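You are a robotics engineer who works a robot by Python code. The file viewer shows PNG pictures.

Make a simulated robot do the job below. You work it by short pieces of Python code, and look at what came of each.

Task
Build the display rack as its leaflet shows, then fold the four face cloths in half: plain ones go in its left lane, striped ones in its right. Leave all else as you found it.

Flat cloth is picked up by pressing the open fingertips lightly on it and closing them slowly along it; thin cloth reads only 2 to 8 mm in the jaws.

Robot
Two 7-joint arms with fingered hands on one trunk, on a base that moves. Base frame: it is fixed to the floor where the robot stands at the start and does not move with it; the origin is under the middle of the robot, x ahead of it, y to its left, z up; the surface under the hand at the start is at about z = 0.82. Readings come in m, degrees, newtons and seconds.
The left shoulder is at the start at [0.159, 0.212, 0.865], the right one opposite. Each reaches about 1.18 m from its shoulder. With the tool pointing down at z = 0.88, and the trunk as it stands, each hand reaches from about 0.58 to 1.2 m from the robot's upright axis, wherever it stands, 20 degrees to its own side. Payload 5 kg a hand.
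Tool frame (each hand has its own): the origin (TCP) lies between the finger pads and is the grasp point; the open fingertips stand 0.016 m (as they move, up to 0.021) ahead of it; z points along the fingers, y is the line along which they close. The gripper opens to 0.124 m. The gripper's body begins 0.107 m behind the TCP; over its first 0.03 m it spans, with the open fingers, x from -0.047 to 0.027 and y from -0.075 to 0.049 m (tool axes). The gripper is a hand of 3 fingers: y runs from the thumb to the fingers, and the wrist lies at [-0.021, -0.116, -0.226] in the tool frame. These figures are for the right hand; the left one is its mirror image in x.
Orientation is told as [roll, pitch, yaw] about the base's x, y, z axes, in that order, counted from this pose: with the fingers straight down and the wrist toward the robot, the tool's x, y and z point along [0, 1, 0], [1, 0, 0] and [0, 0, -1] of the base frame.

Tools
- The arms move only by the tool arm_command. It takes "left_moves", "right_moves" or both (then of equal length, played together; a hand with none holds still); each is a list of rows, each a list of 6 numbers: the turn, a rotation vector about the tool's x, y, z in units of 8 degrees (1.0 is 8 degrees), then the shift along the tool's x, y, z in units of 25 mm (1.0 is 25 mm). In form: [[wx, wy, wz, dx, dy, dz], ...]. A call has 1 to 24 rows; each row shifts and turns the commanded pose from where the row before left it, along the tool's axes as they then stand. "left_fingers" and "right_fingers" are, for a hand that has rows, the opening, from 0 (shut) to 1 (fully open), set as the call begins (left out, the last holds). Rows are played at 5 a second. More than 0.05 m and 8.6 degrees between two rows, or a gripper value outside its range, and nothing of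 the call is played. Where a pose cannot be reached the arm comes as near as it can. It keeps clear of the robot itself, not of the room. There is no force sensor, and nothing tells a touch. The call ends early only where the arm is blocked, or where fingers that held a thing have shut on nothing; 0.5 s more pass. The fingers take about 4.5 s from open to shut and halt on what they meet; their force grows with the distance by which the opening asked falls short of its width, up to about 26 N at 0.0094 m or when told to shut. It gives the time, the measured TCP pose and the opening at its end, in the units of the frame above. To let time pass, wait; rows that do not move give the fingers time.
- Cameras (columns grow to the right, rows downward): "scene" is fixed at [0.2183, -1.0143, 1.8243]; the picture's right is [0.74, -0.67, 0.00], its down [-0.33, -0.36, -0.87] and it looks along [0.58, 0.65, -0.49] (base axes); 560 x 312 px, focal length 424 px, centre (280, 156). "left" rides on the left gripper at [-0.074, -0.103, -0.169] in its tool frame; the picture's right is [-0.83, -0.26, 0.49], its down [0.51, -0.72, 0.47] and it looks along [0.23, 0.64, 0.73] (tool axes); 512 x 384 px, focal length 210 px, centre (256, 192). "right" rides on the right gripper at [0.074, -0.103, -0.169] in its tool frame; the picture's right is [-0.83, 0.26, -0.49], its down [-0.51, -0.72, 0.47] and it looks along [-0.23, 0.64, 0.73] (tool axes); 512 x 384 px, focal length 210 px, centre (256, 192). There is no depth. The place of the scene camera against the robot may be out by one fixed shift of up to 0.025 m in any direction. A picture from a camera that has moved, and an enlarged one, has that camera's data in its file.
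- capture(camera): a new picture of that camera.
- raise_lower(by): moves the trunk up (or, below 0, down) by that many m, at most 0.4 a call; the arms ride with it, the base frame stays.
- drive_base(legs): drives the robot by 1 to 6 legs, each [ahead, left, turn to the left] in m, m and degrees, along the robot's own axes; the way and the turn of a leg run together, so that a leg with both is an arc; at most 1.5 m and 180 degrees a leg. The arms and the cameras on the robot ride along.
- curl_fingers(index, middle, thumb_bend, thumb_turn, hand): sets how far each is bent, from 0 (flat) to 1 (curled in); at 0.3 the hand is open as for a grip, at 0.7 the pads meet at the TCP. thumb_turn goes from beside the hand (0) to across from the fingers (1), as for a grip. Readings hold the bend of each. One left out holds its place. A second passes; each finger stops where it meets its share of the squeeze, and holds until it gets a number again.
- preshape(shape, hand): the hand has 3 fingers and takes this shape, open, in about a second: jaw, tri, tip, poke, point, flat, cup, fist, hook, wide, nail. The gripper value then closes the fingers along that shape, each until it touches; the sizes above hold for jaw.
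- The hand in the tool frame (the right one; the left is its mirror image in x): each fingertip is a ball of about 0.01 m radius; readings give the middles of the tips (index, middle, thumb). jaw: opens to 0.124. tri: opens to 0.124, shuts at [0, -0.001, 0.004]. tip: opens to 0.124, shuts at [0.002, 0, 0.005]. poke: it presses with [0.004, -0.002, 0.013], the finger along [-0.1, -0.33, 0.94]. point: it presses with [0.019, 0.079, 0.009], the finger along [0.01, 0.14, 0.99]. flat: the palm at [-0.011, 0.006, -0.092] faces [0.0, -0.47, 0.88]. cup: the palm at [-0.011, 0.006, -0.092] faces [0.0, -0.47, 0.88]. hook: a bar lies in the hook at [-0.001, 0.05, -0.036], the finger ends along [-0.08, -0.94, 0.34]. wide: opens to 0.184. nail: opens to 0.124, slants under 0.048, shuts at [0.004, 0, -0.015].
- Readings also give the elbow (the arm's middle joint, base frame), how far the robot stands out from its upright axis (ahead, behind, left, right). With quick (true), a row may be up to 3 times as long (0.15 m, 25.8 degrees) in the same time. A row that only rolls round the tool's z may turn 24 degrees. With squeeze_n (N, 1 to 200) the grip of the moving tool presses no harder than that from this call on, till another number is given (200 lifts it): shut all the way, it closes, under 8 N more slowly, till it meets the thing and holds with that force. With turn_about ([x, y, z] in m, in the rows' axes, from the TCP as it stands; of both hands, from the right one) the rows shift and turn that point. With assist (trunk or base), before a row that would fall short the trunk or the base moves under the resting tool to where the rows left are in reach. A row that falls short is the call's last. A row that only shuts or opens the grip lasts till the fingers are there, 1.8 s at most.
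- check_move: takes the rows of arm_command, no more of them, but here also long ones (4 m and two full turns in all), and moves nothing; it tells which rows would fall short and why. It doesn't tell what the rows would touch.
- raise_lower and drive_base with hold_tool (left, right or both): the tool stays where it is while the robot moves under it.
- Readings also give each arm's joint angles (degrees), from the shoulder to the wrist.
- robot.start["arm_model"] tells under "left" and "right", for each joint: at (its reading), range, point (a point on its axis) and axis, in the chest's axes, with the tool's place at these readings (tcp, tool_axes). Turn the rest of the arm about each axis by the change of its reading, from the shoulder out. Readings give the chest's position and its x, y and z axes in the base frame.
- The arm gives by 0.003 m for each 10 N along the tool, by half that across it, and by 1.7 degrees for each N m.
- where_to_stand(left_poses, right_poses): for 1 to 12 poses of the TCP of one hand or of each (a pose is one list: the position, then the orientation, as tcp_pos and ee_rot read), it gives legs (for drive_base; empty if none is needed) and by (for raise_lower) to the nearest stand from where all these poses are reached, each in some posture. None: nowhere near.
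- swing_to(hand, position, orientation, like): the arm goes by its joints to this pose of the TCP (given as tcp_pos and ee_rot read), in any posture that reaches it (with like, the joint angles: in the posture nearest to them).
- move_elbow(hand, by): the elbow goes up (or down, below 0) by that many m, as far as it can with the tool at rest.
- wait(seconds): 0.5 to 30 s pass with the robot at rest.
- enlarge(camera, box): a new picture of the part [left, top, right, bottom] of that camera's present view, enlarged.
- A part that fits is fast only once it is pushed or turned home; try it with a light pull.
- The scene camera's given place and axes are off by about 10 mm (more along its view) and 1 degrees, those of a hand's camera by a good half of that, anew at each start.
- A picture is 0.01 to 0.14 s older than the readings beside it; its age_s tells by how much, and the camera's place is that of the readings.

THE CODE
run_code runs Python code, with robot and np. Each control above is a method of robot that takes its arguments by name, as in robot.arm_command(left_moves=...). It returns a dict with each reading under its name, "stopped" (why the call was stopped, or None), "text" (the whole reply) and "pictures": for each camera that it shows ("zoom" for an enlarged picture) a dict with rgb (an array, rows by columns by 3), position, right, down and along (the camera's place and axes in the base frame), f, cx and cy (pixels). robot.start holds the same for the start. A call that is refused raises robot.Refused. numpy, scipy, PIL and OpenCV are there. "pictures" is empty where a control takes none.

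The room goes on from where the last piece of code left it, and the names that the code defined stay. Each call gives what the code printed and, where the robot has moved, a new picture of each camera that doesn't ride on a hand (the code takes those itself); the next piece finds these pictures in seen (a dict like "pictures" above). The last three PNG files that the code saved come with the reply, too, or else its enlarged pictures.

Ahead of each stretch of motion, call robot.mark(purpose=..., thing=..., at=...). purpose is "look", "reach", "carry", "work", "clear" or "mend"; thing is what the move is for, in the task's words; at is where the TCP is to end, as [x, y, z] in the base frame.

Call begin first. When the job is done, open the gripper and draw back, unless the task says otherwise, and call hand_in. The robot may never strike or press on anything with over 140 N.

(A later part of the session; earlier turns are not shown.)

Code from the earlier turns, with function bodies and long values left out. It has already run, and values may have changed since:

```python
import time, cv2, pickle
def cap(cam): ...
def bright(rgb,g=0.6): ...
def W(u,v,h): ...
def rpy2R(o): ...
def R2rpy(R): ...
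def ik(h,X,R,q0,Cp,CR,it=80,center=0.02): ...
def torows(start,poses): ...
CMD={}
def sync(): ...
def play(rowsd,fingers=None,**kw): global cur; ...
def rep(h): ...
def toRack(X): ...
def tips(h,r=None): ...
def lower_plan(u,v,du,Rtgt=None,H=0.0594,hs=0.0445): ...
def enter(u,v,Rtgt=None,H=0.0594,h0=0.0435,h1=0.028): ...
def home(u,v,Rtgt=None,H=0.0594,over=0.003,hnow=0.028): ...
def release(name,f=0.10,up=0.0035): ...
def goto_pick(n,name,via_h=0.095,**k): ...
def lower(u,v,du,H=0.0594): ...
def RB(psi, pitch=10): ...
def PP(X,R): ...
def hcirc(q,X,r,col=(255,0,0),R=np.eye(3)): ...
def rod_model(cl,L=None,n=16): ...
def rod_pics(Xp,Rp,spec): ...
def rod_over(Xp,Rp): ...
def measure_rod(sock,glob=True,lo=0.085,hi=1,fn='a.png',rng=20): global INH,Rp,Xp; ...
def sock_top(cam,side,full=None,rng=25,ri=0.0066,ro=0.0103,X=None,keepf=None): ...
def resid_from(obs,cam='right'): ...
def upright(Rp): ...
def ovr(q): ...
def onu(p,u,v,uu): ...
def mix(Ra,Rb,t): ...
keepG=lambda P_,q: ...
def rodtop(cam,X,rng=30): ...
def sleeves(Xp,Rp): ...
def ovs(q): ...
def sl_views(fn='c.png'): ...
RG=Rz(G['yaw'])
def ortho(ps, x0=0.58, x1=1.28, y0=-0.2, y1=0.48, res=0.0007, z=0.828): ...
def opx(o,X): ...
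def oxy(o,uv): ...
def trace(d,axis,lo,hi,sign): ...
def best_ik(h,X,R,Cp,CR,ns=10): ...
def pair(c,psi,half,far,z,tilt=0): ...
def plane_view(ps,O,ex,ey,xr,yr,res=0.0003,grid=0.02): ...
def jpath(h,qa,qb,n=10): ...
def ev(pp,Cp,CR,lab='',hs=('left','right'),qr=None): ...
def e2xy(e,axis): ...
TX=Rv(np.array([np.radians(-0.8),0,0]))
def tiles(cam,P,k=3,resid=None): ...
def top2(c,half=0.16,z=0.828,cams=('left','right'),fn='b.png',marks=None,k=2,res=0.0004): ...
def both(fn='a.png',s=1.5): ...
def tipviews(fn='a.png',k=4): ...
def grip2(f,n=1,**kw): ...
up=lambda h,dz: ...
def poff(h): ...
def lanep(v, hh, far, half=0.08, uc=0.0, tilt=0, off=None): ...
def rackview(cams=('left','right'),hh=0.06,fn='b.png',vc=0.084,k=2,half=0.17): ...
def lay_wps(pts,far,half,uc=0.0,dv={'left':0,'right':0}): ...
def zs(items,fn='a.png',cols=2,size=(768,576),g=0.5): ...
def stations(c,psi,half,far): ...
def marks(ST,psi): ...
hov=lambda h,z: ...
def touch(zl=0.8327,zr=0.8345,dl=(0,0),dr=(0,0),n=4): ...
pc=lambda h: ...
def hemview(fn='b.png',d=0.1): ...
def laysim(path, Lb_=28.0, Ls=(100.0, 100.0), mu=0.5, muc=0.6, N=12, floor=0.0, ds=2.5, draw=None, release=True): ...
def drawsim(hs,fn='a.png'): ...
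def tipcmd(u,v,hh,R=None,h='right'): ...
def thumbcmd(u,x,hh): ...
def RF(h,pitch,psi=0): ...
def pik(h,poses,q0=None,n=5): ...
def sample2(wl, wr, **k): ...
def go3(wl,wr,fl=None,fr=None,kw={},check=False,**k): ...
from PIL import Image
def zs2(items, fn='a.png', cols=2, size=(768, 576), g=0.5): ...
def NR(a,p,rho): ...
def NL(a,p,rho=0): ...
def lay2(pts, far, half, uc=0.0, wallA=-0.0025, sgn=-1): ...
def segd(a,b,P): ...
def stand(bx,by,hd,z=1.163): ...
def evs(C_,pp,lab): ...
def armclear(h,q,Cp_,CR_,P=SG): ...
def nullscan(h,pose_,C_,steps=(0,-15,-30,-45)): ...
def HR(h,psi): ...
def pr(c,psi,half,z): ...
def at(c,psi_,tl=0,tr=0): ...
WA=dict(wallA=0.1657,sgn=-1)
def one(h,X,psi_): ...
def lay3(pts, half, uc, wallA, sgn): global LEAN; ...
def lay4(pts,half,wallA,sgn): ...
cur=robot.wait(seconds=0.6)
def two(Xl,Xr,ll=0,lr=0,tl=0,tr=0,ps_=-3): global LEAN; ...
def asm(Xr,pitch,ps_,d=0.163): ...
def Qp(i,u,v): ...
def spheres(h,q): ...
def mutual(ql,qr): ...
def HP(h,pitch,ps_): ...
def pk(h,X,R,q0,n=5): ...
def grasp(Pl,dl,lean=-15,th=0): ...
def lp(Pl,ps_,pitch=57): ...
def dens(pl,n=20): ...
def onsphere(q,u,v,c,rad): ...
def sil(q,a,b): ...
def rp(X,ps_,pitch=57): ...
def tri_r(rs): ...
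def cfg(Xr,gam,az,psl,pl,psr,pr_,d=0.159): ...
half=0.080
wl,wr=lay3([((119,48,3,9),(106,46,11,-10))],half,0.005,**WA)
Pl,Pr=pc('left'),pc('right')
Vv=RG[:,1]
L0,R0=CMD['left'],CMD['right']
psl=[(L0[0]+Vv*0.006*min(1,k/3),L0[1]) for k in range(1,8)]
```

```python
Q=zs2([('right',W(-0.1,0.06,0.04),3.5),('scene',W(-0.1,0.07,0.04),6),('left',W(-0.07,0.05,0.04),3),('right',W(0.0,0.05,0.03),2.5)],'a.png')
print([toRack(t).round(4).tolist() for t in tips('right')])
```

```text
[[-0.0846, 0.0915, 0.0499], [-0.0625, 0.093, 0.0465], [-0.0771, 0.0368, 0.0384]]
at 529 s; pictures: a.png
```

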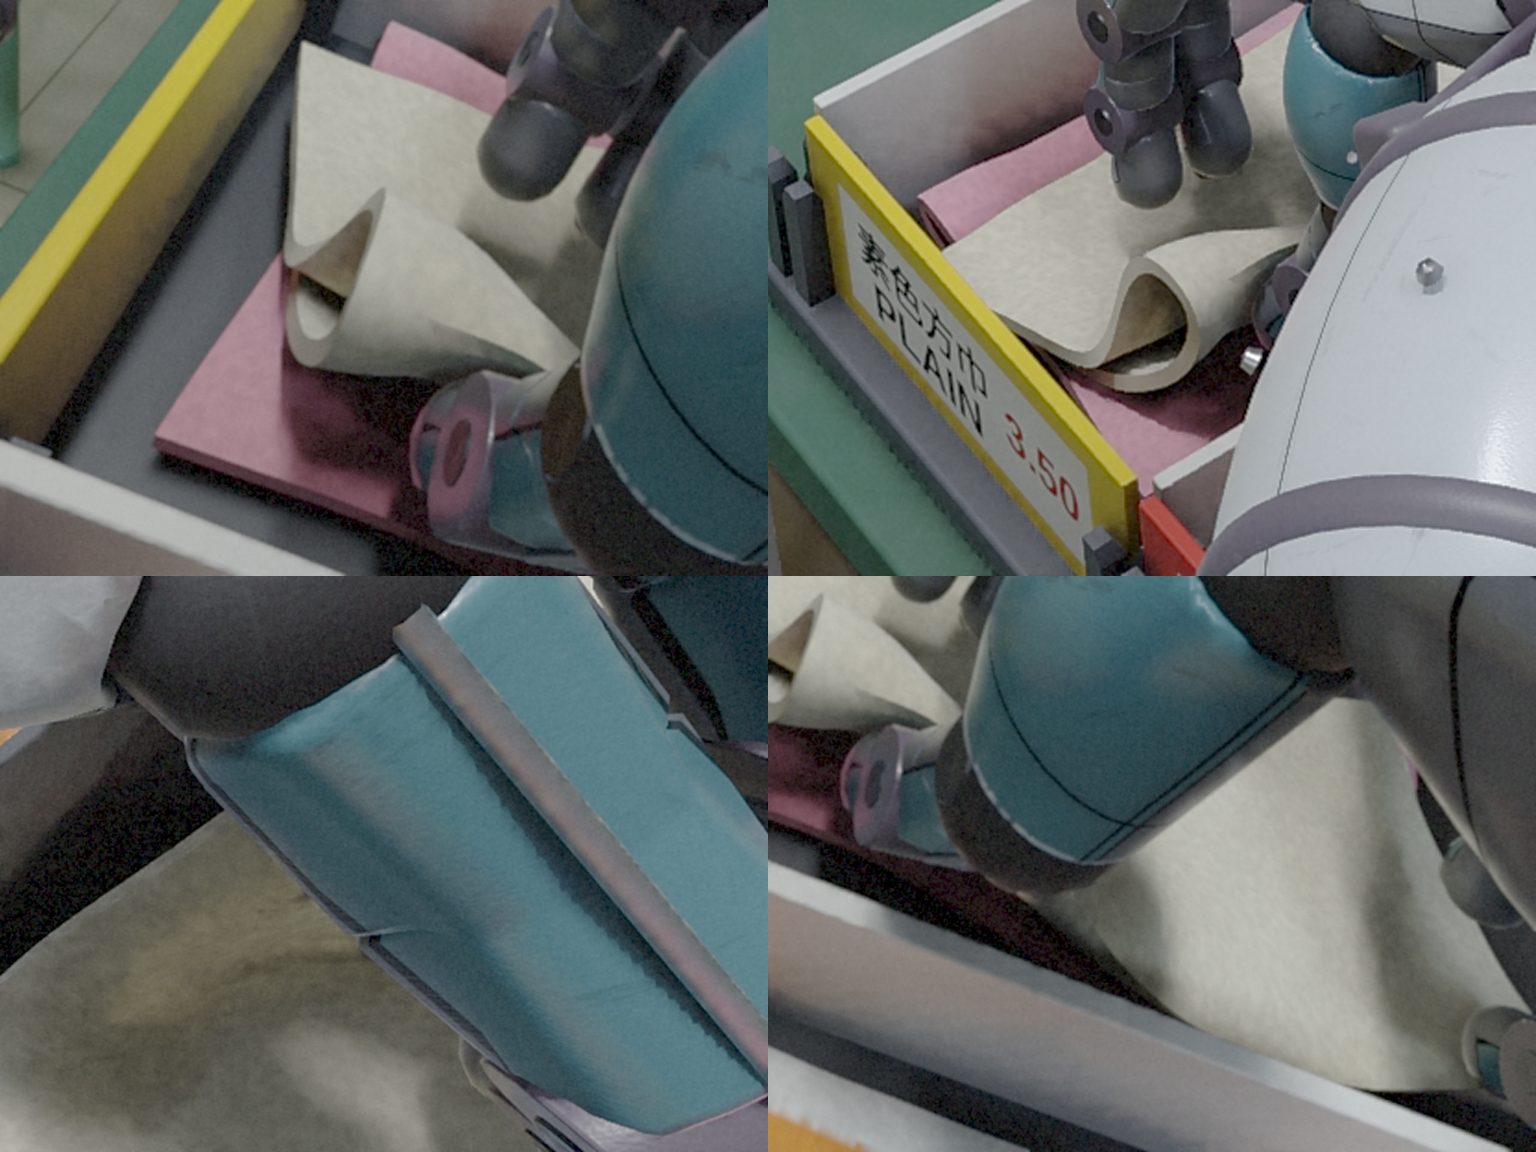

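```python
L0,R0=CMD['left'],CMD['right']; Uu=RG[:,0]
wl=[(L0[0]+[0,0,0.015],L0[1]),(L0[0]+[0,0,0.04]+0.003*Vv,L0[1]),(L0[0]+[0,0,0.16]+0.02*Vv-0.02*Uu,L0[1])]
wr=[(R0[0]+[0,0,0.010]-0.011*Vv,R0[1]),(R0[0]+[0,0,0.035]-0.022*Vv,R0[1]),(R0[0]+[0,0,0.16]-0.03*Vv-0.01*Uu,R0[1])]
robot.mark(purpose='clear',thing='cream face cloth',at=list(np.round(wr[-1][0],3)))
go3(wl,wr,step=0.016,blend=0.008)
rackview(hh=0.025,vc=0.084)
Q=zs2([('left',W(0.0,0.08,0.03),2),('right',W(-0.02,0.08,0.03),1.8),('scene',W(-0.03,0.08,0.04),5),('right',W(-0.11,0.08,0.03),4)],'a.png')
```

```text
t=532.4 left [ 0.8713 -0.2699  1.0477] [8.9, 2.2, -92.8] gap 0.0217 off [ 2.0748 -0.6471  0.071 ] mm [-0.   0.1  0.4] q [137.6, 21.1, -92.9, 102.9, 95.4, -54.6, -0.2] elbz 1.2729
t=532.4 right [ 0.7171 -0.291   1.044 ] [10.3, -11.9, 86.8] gap 0.0375 off [-1.1126 -0.7918 -2.5311] mm [0.1 0.3 0.1] q [94.9, 68.5, -46.6, 116.6, -47.2, 85.1, 134.3] elbz 1.0851
at 532 s; pictures: scene, b.png, a.png
```

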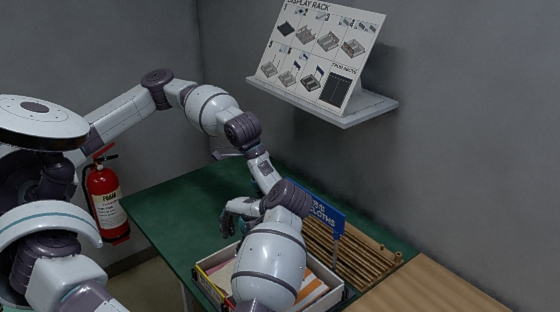

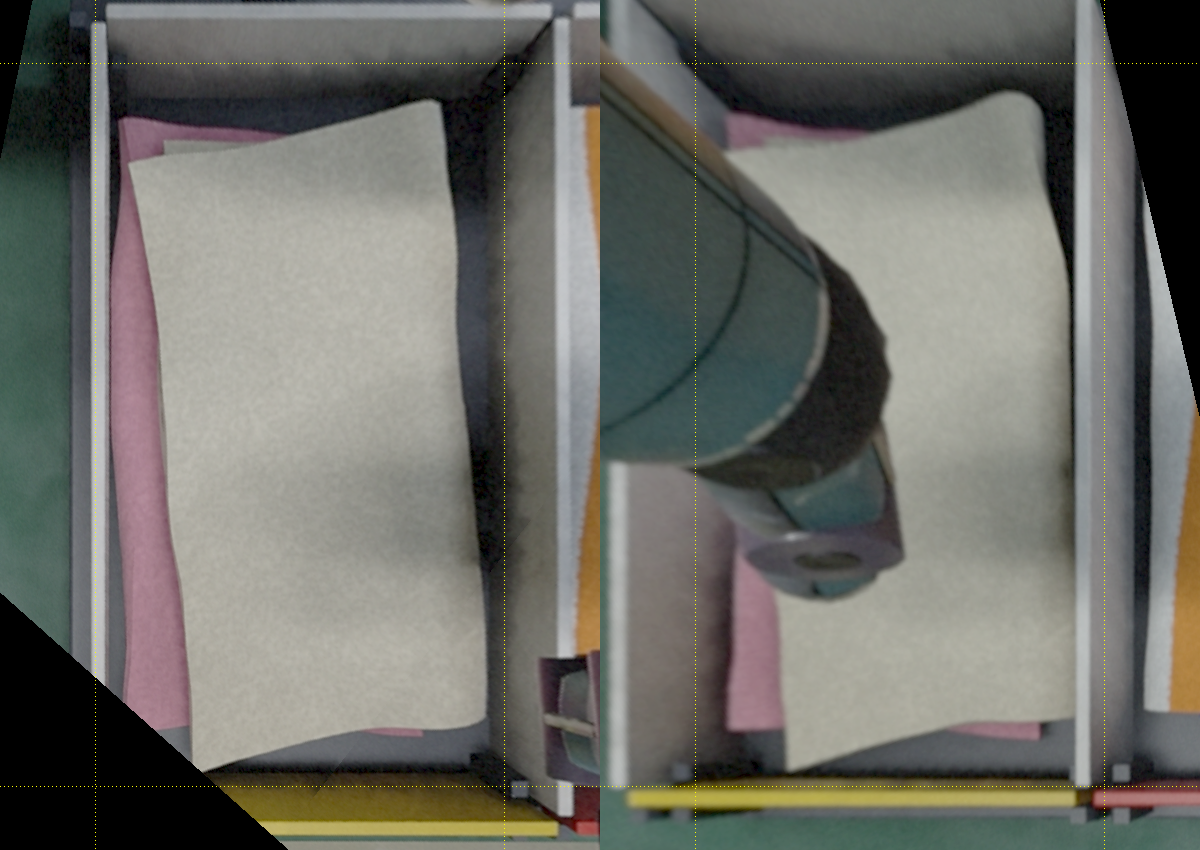

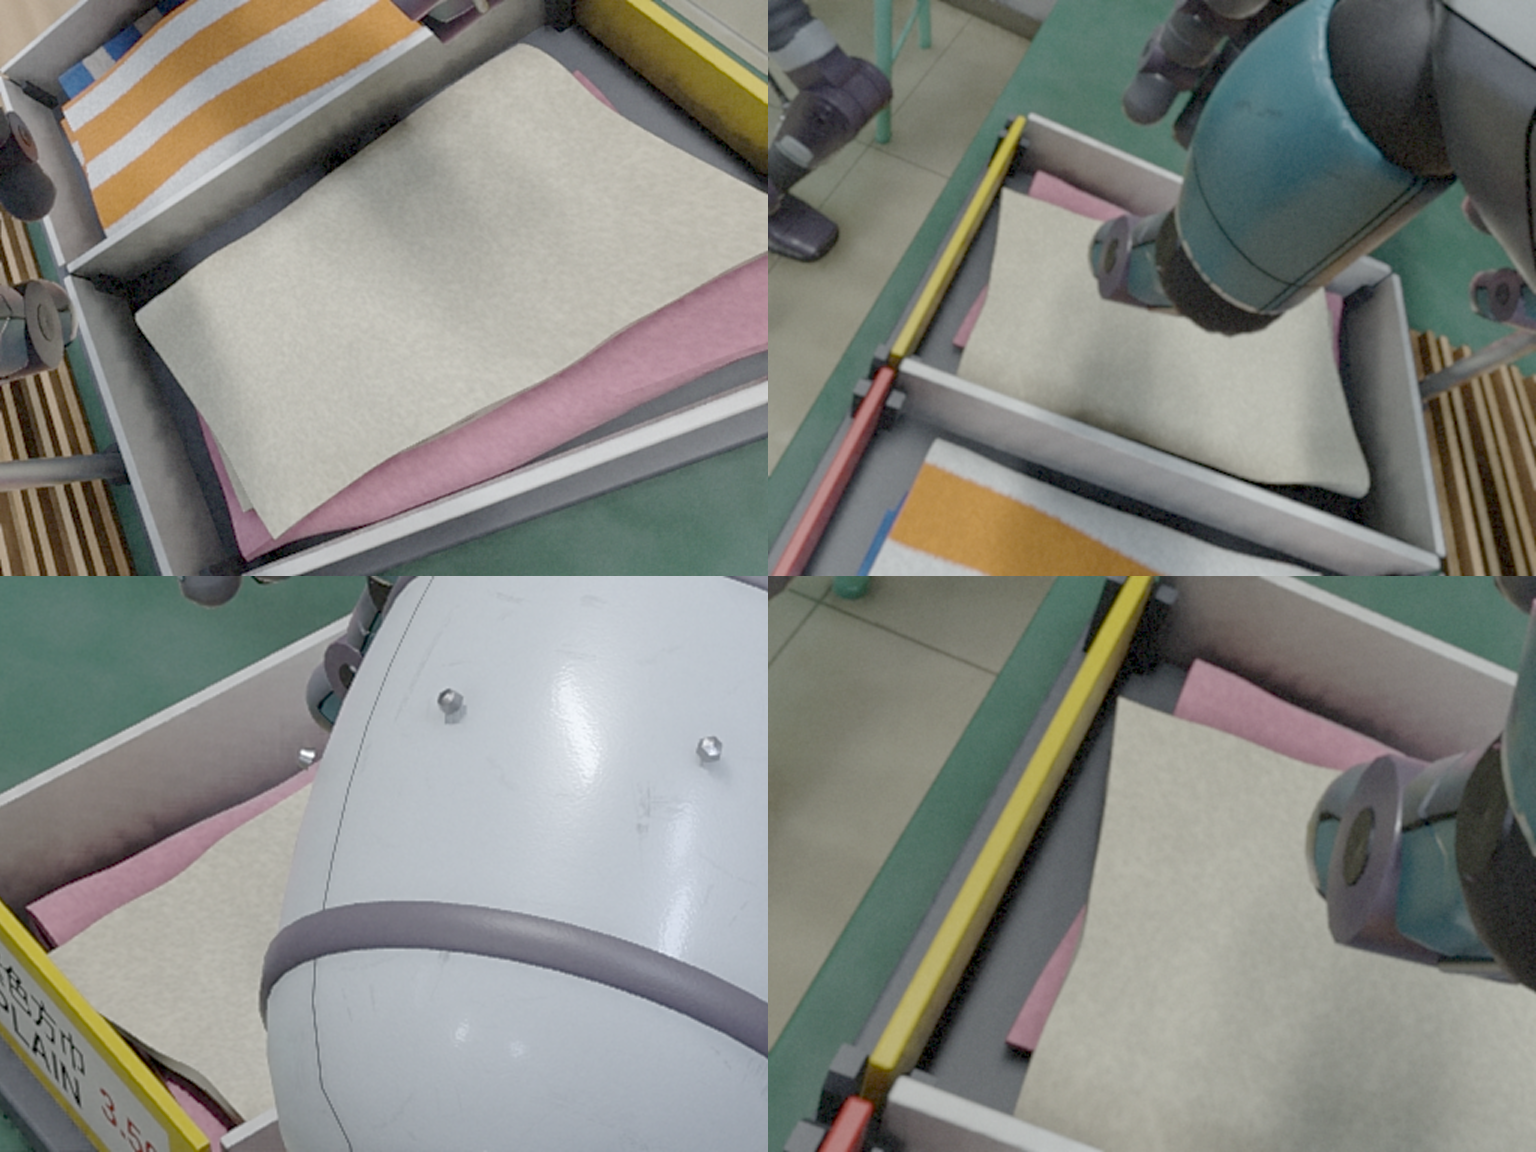

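```python
sync(); Cp=np.array(cur['chest position']); CR=np.array(cur['chest axes']).T
Ll=(np.array([0.84,0.03,1.12]),rpy2R([0,0,-65])@TX); Rr_=(np.array([0.63,-0.47,1.12]),rpy2R([0,0,45])@TX)
print(np.round(R2rpy(Ll[1]),1),np.round(R2rpy(Rr_[1]),1))
ps=sample2([Ll],[Rr_],step=0.035); ql=np.array(cur['left_joint angles']); qr=np.array(cur['right_joint angles'])
for (Xl,Rl),(Xr,Rr) in zip(ps['left'],ps['right']):
    ql,e1,m1,el1=ik('left',Xl,Rl,ql,Cp,CR,it=22,center=0.002); qr,e2,m2,el2=ik('right',Xr,Rr,qr,Cp,CR,it=22,center=0.002)
    print(Xr.round(3),f'L e{e1*1000:.0f} m{m1.min():.0f}@{m1.argmin()+1} R e{e2*1000:.0f} m{m2.min():.0f}@{m2.argmin()+1}',el1.round(2),el2.round(2),round(mutual(ql,qr),3),round(armclear('left',ql,Cp,CR),3),round(armclear('right',qr,Cp,CR),3))
go3([Ll],[Rr_],check=True,step=0.035)
```

```text
[  0.   -0.8 -65. ] [-0.  -0.8 45. ]
[ 0.714 -0.297  1.047] L e0 m32@1 R e0 m27@4 [0.85 0.29 1.27] [ 0.39 -0.65  1.09] 0.049 0.088 0.19
[ 0.707 -0.311  1.052] L e0 m32@1 R e0 m26@4 [0.85 0.32 1.27] [ 0.37 -0.65  1.1 ] 0.072 0.092 0.21
[ 0.698 -0.331  1.061] L e0 m31@1 R e0 m25@4 [0.84 0.35 1.27] [ 0.34 -0.66  1.12] 0.106 0.099 0.225
[ 0.688 -0.351  1.069] L e0 m30@4 R e0 m24@4 [0.83 0.38 1.27] [ 0.31 -0.66  1.13] 0.141 0.11 0.238
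[ 0.678 -0.371  1.078] L e0 m27@4 R e0 m23@4 [0.81 0.42 1.27] [ 0.27 -0.66  1.15] 0.181 0.127 0.251
[ 0.669 -0.39   1.086] L e0 m24@4 R e0 m22@4 [0.8  0.45 1.27] [ 0.25 -0.66  1.17] 0.226 0.149 0.263
[ 0.659 -0.41   1.095] L e0 m22@4 R e0 m22@4 [0.78 0.48 1.27] [ 0.22 -0.65  1.18] 0.274 0.174 0.276
[ 0.649 -0.43   1.103] L e0 m19@4 R e0 m21@4 [0.76 0.51 1.26] [ 0.19 -0.65  1.19] 0.325 0.202 0.289
[ 0.64  -0.45   1.112] L e0 m18@4 R e0 m21@4 [0.74 0.54 1.26] [ 0.16 -0.64  1.21] 0.377 0.232 0.301
[ 0.633 -0.464  1.117] L e0 m16@4 R e0 m21@4 [0.72 0.56 1.25] [ 0.15 -0.63  1.22] 0.414 0.253 0.31
[ 0.63 -0.47  1.12] L e0 m16@4 R e0 m21@4 [0.72 0.57 1.25] [ 0.14 -0.63  1.22] 0.43 0.263 0.314
11 every row is in reach
left fingertips at the last pose, as now bent (base frame): [[0.842, 0.008, 1.115], [0.864, 0.018, 1.115], [0.832, 0.05, 1.115]]
right fingertips at the last pose, as now bent (base frame): [[0.643, -0.445, 1.116], [0.66, -0.461, 1.116], [0.609, -0.49, 1.116]]
at 532 s; pictures: scene
```

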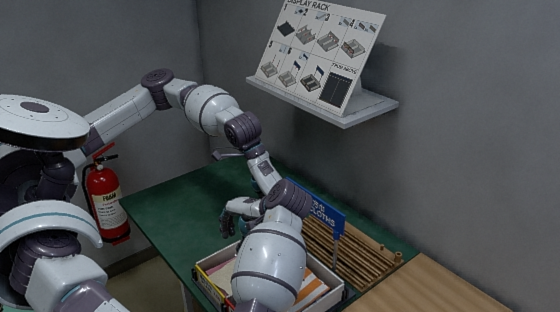

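```python
Rr_=(np.array([0.63,-0.34,1.14]),rpy2R([0,0,50])@TX); Ll=(np.array([0.84,0.0,1.12]),rpy2R([0,0,-70])@TX)
ps=sample2([Ll],[Rr_],step=0.035); 
t=robot.check_move(**{h+'_moves':torows(CMD[h],ps[h]) for h in ps})['text']; print(t)
if 'every row is in reach' in t:
    robot.mark(purpose='clear',thing='display rack',at=[0.63,-0.34,1.14])
    go3([Ll],[Rr_],fl=1.0,fr=1.0,step=0.025)
    r=robot.wait(seconds=1.0)
    Q=zs2([('scene',W(0.03,0,0.1),2.2),('scene',W(0.0,0,0.03),4),('right',W(0,0,0.05),1.3),('left',W(0,0,0.05),1.5)],'a.png')
    Q2=zs2([('scene',(326,55),3.6)],'c.png',cols=1,size=(1400,900),g=0.8)
```

```text
every row is in reach
left fingertips at the last pose, as now bent (base frame): [[0.84, -0.022, 1.115], [0.863, -0.014, 1.115], [0.833, 0.021, 1.116]]
right fingertips at the last pose, as now bent (base frame): [[0.641, -0.314, 1.136], [0.659, -0.328, 1.136], [0.611, -0.362, 1.136]]
t=535.6 left [ 0.8404 -0.0001  1.1201] [0.2, -0.9, -70.3] gap 0.1158 off [ 0.4 -0.1  0.1] mm [-0.  -0.2 -0.3] q [145.8, 56.0, -90.6, 125.7, 102.8, -60.5, 14.0] elbz 1.273
t=535.6 right [ 0.6296 -0.3397  1.1399] [0.0, -1.0, 49.8] gap 0.1158 off [-0.4  0.3 -0.1] mm [ 0.2 -0.1 -0.2] q [102.9, 91.6, -37.7, 133.9, -56.8, 75.5, 166.7] elbz 1.18
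at 539 s; pictures: scene, a.png, c.png
```

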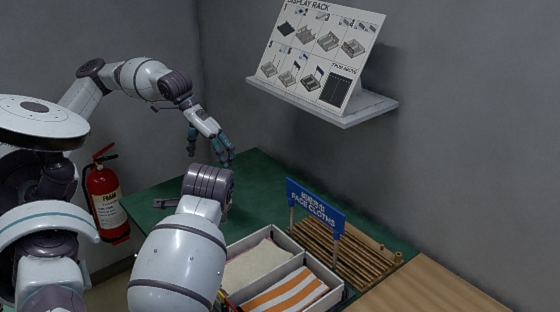

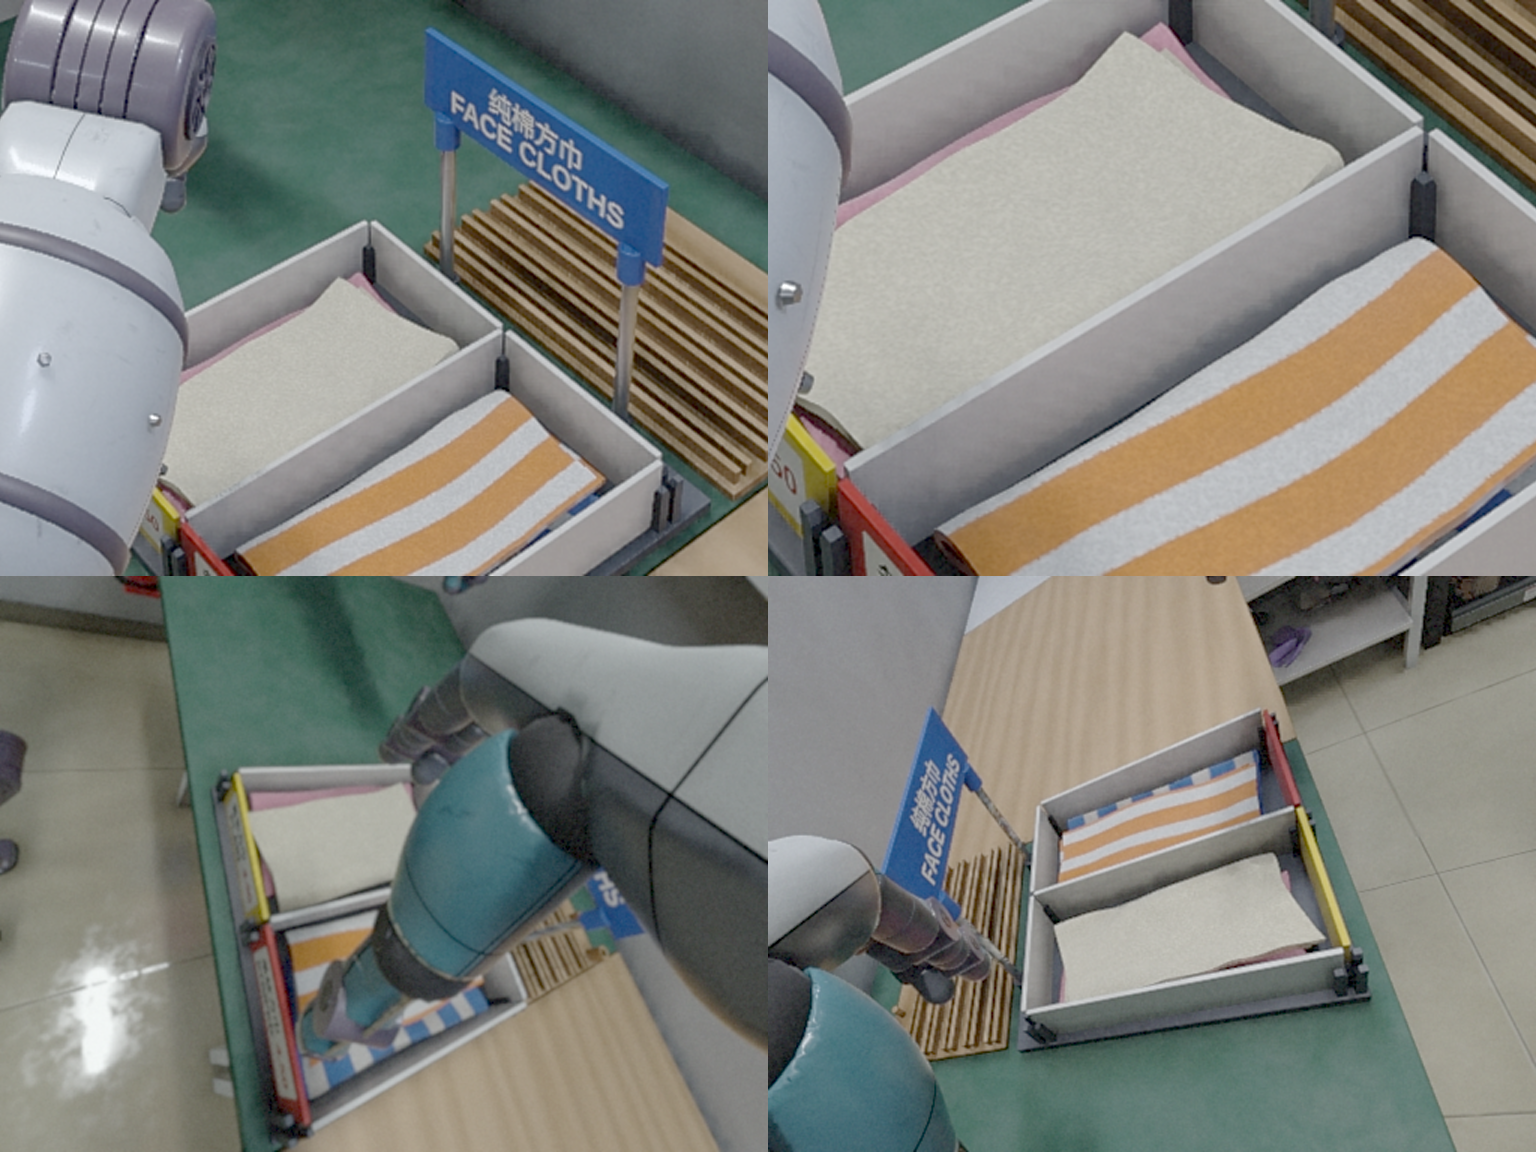

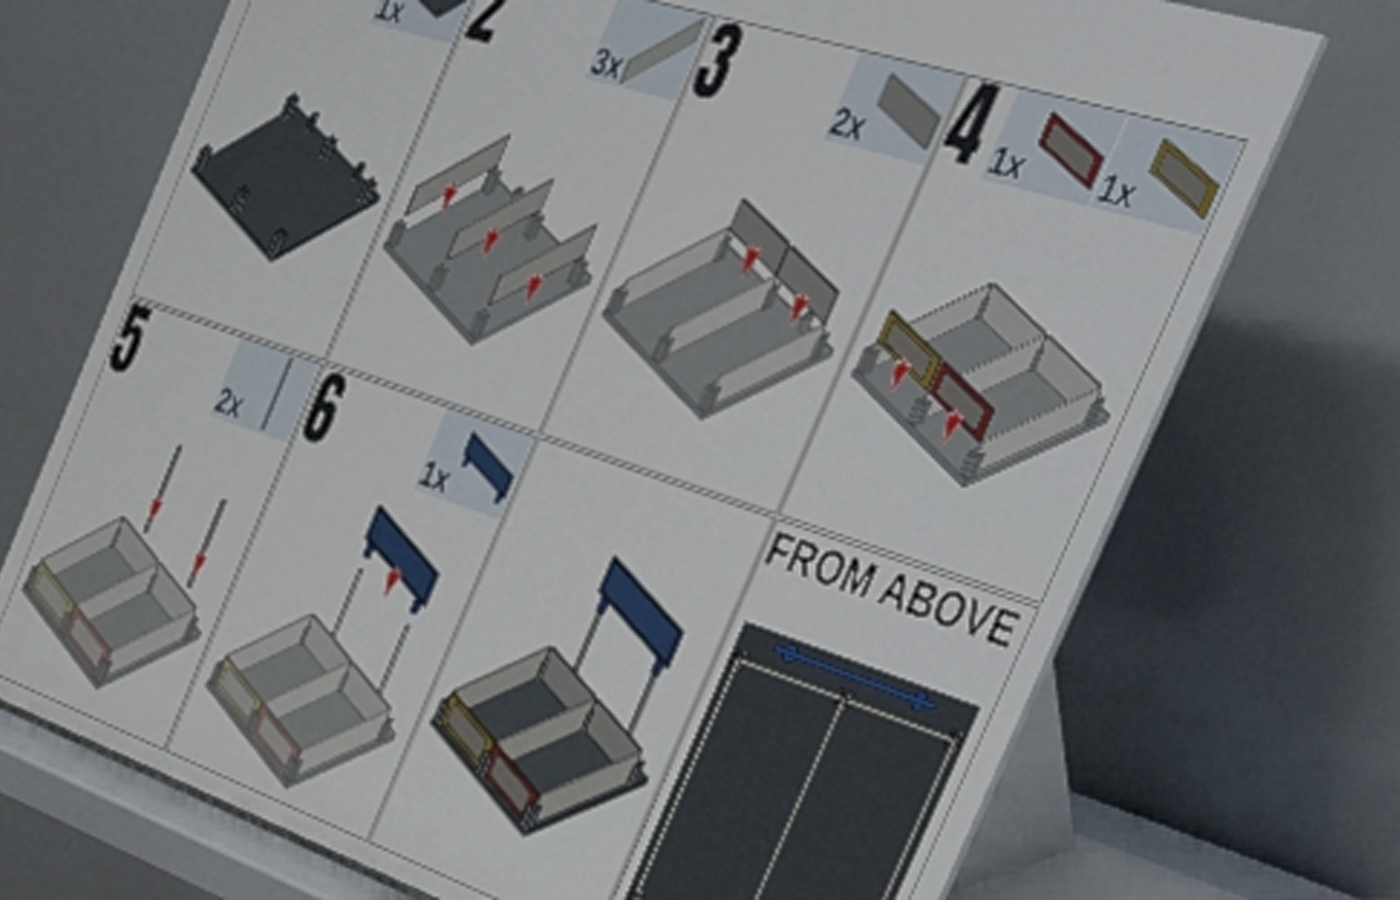

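```python
Q=zs2([('left',W(-0.125,0.12,0.02),6),('right',W(-0.11,0.09,0.02),5),('left',W(0.0,-0.085,0.02),3.5),('right',W(-0.03,-0.13,0.02),3.5)],'a.png')
s0=robot.start['pictures']['scene']['rgb']; s1=cap('scene')['rgb']
Image.fromarray(np.vstack([cv2.resize(bright(np.asarray(s),0.7),None,fx=2.2,fy=2.2,interpolation=cv2.INTER_CUBIC) for s in(s0,s1)])).save('b.png')
```

```text
at 543 s; pictures: a.png, b.png
```

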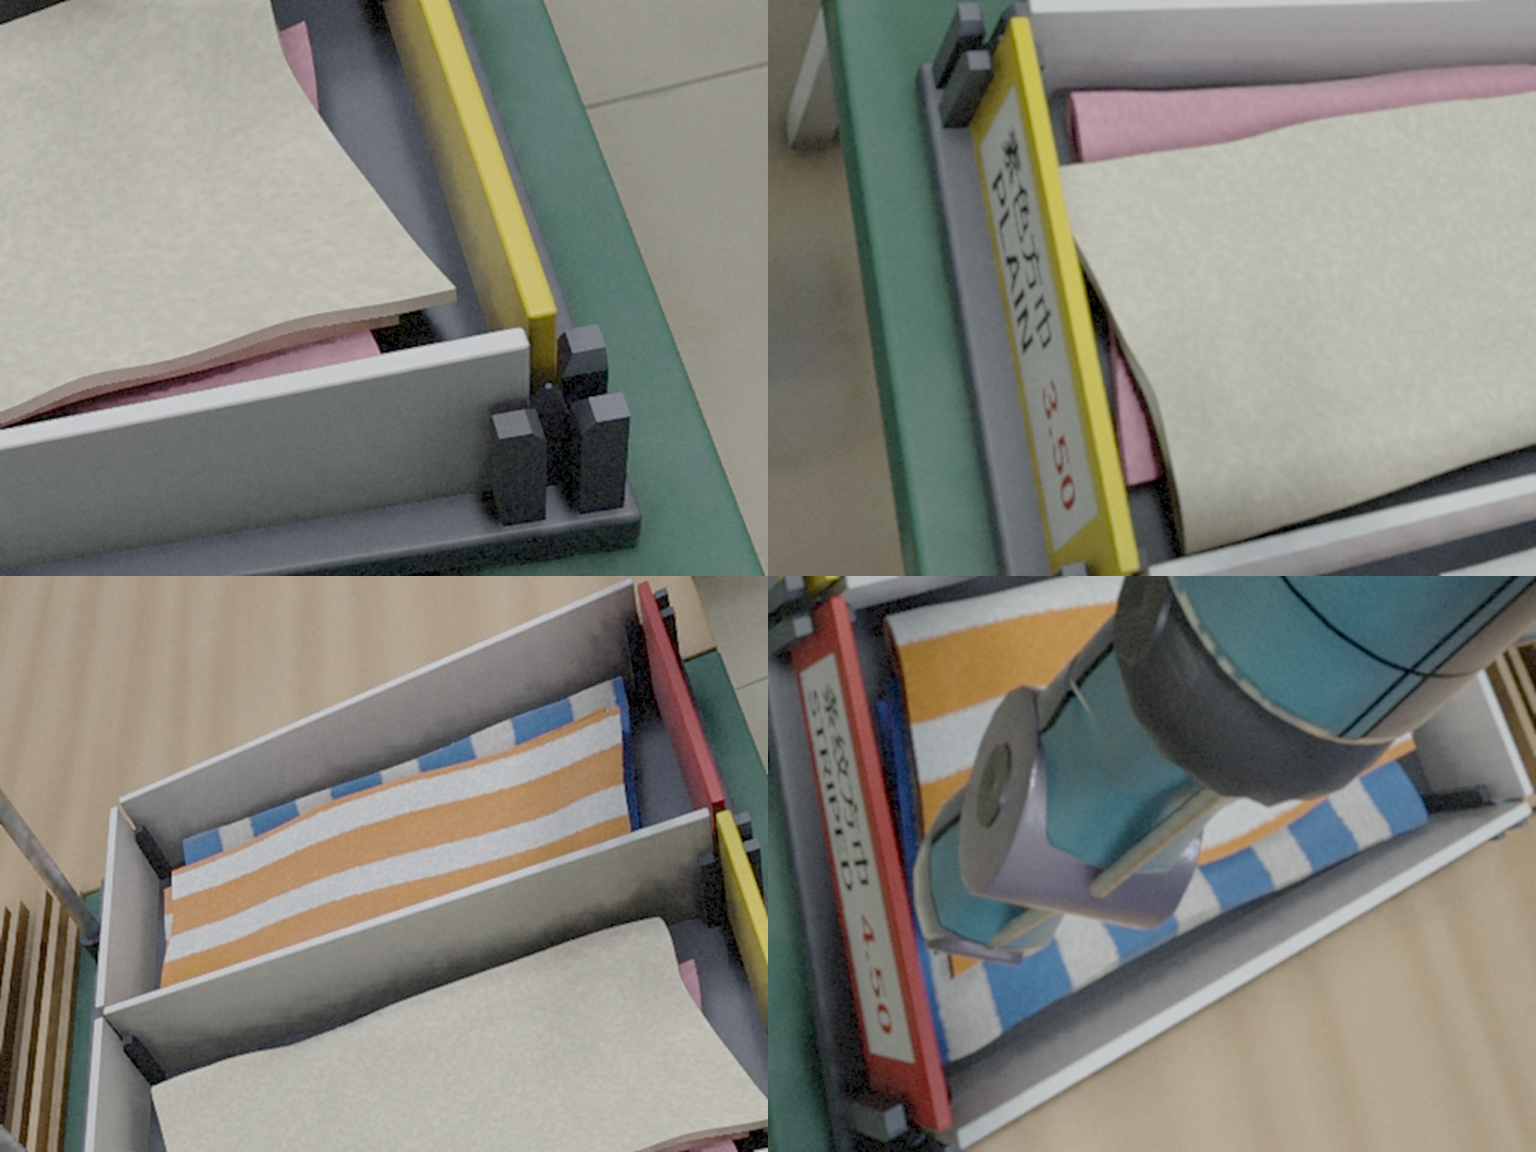

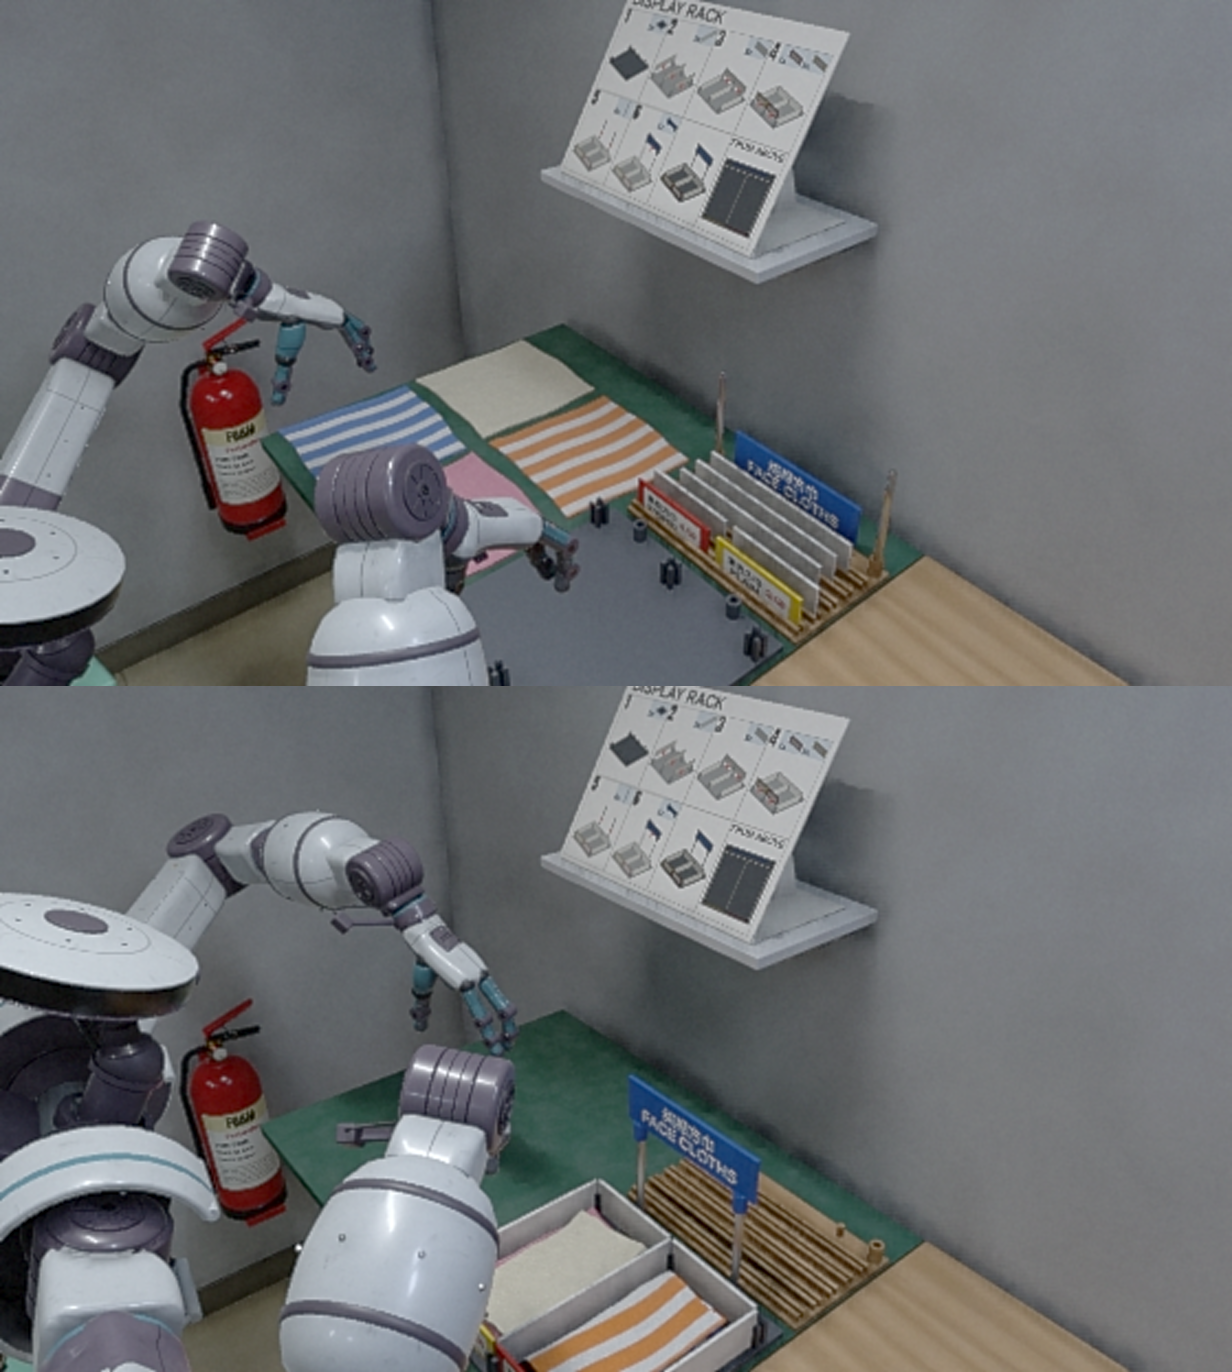

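Request:
hand_in()

```text
Handed in.
```

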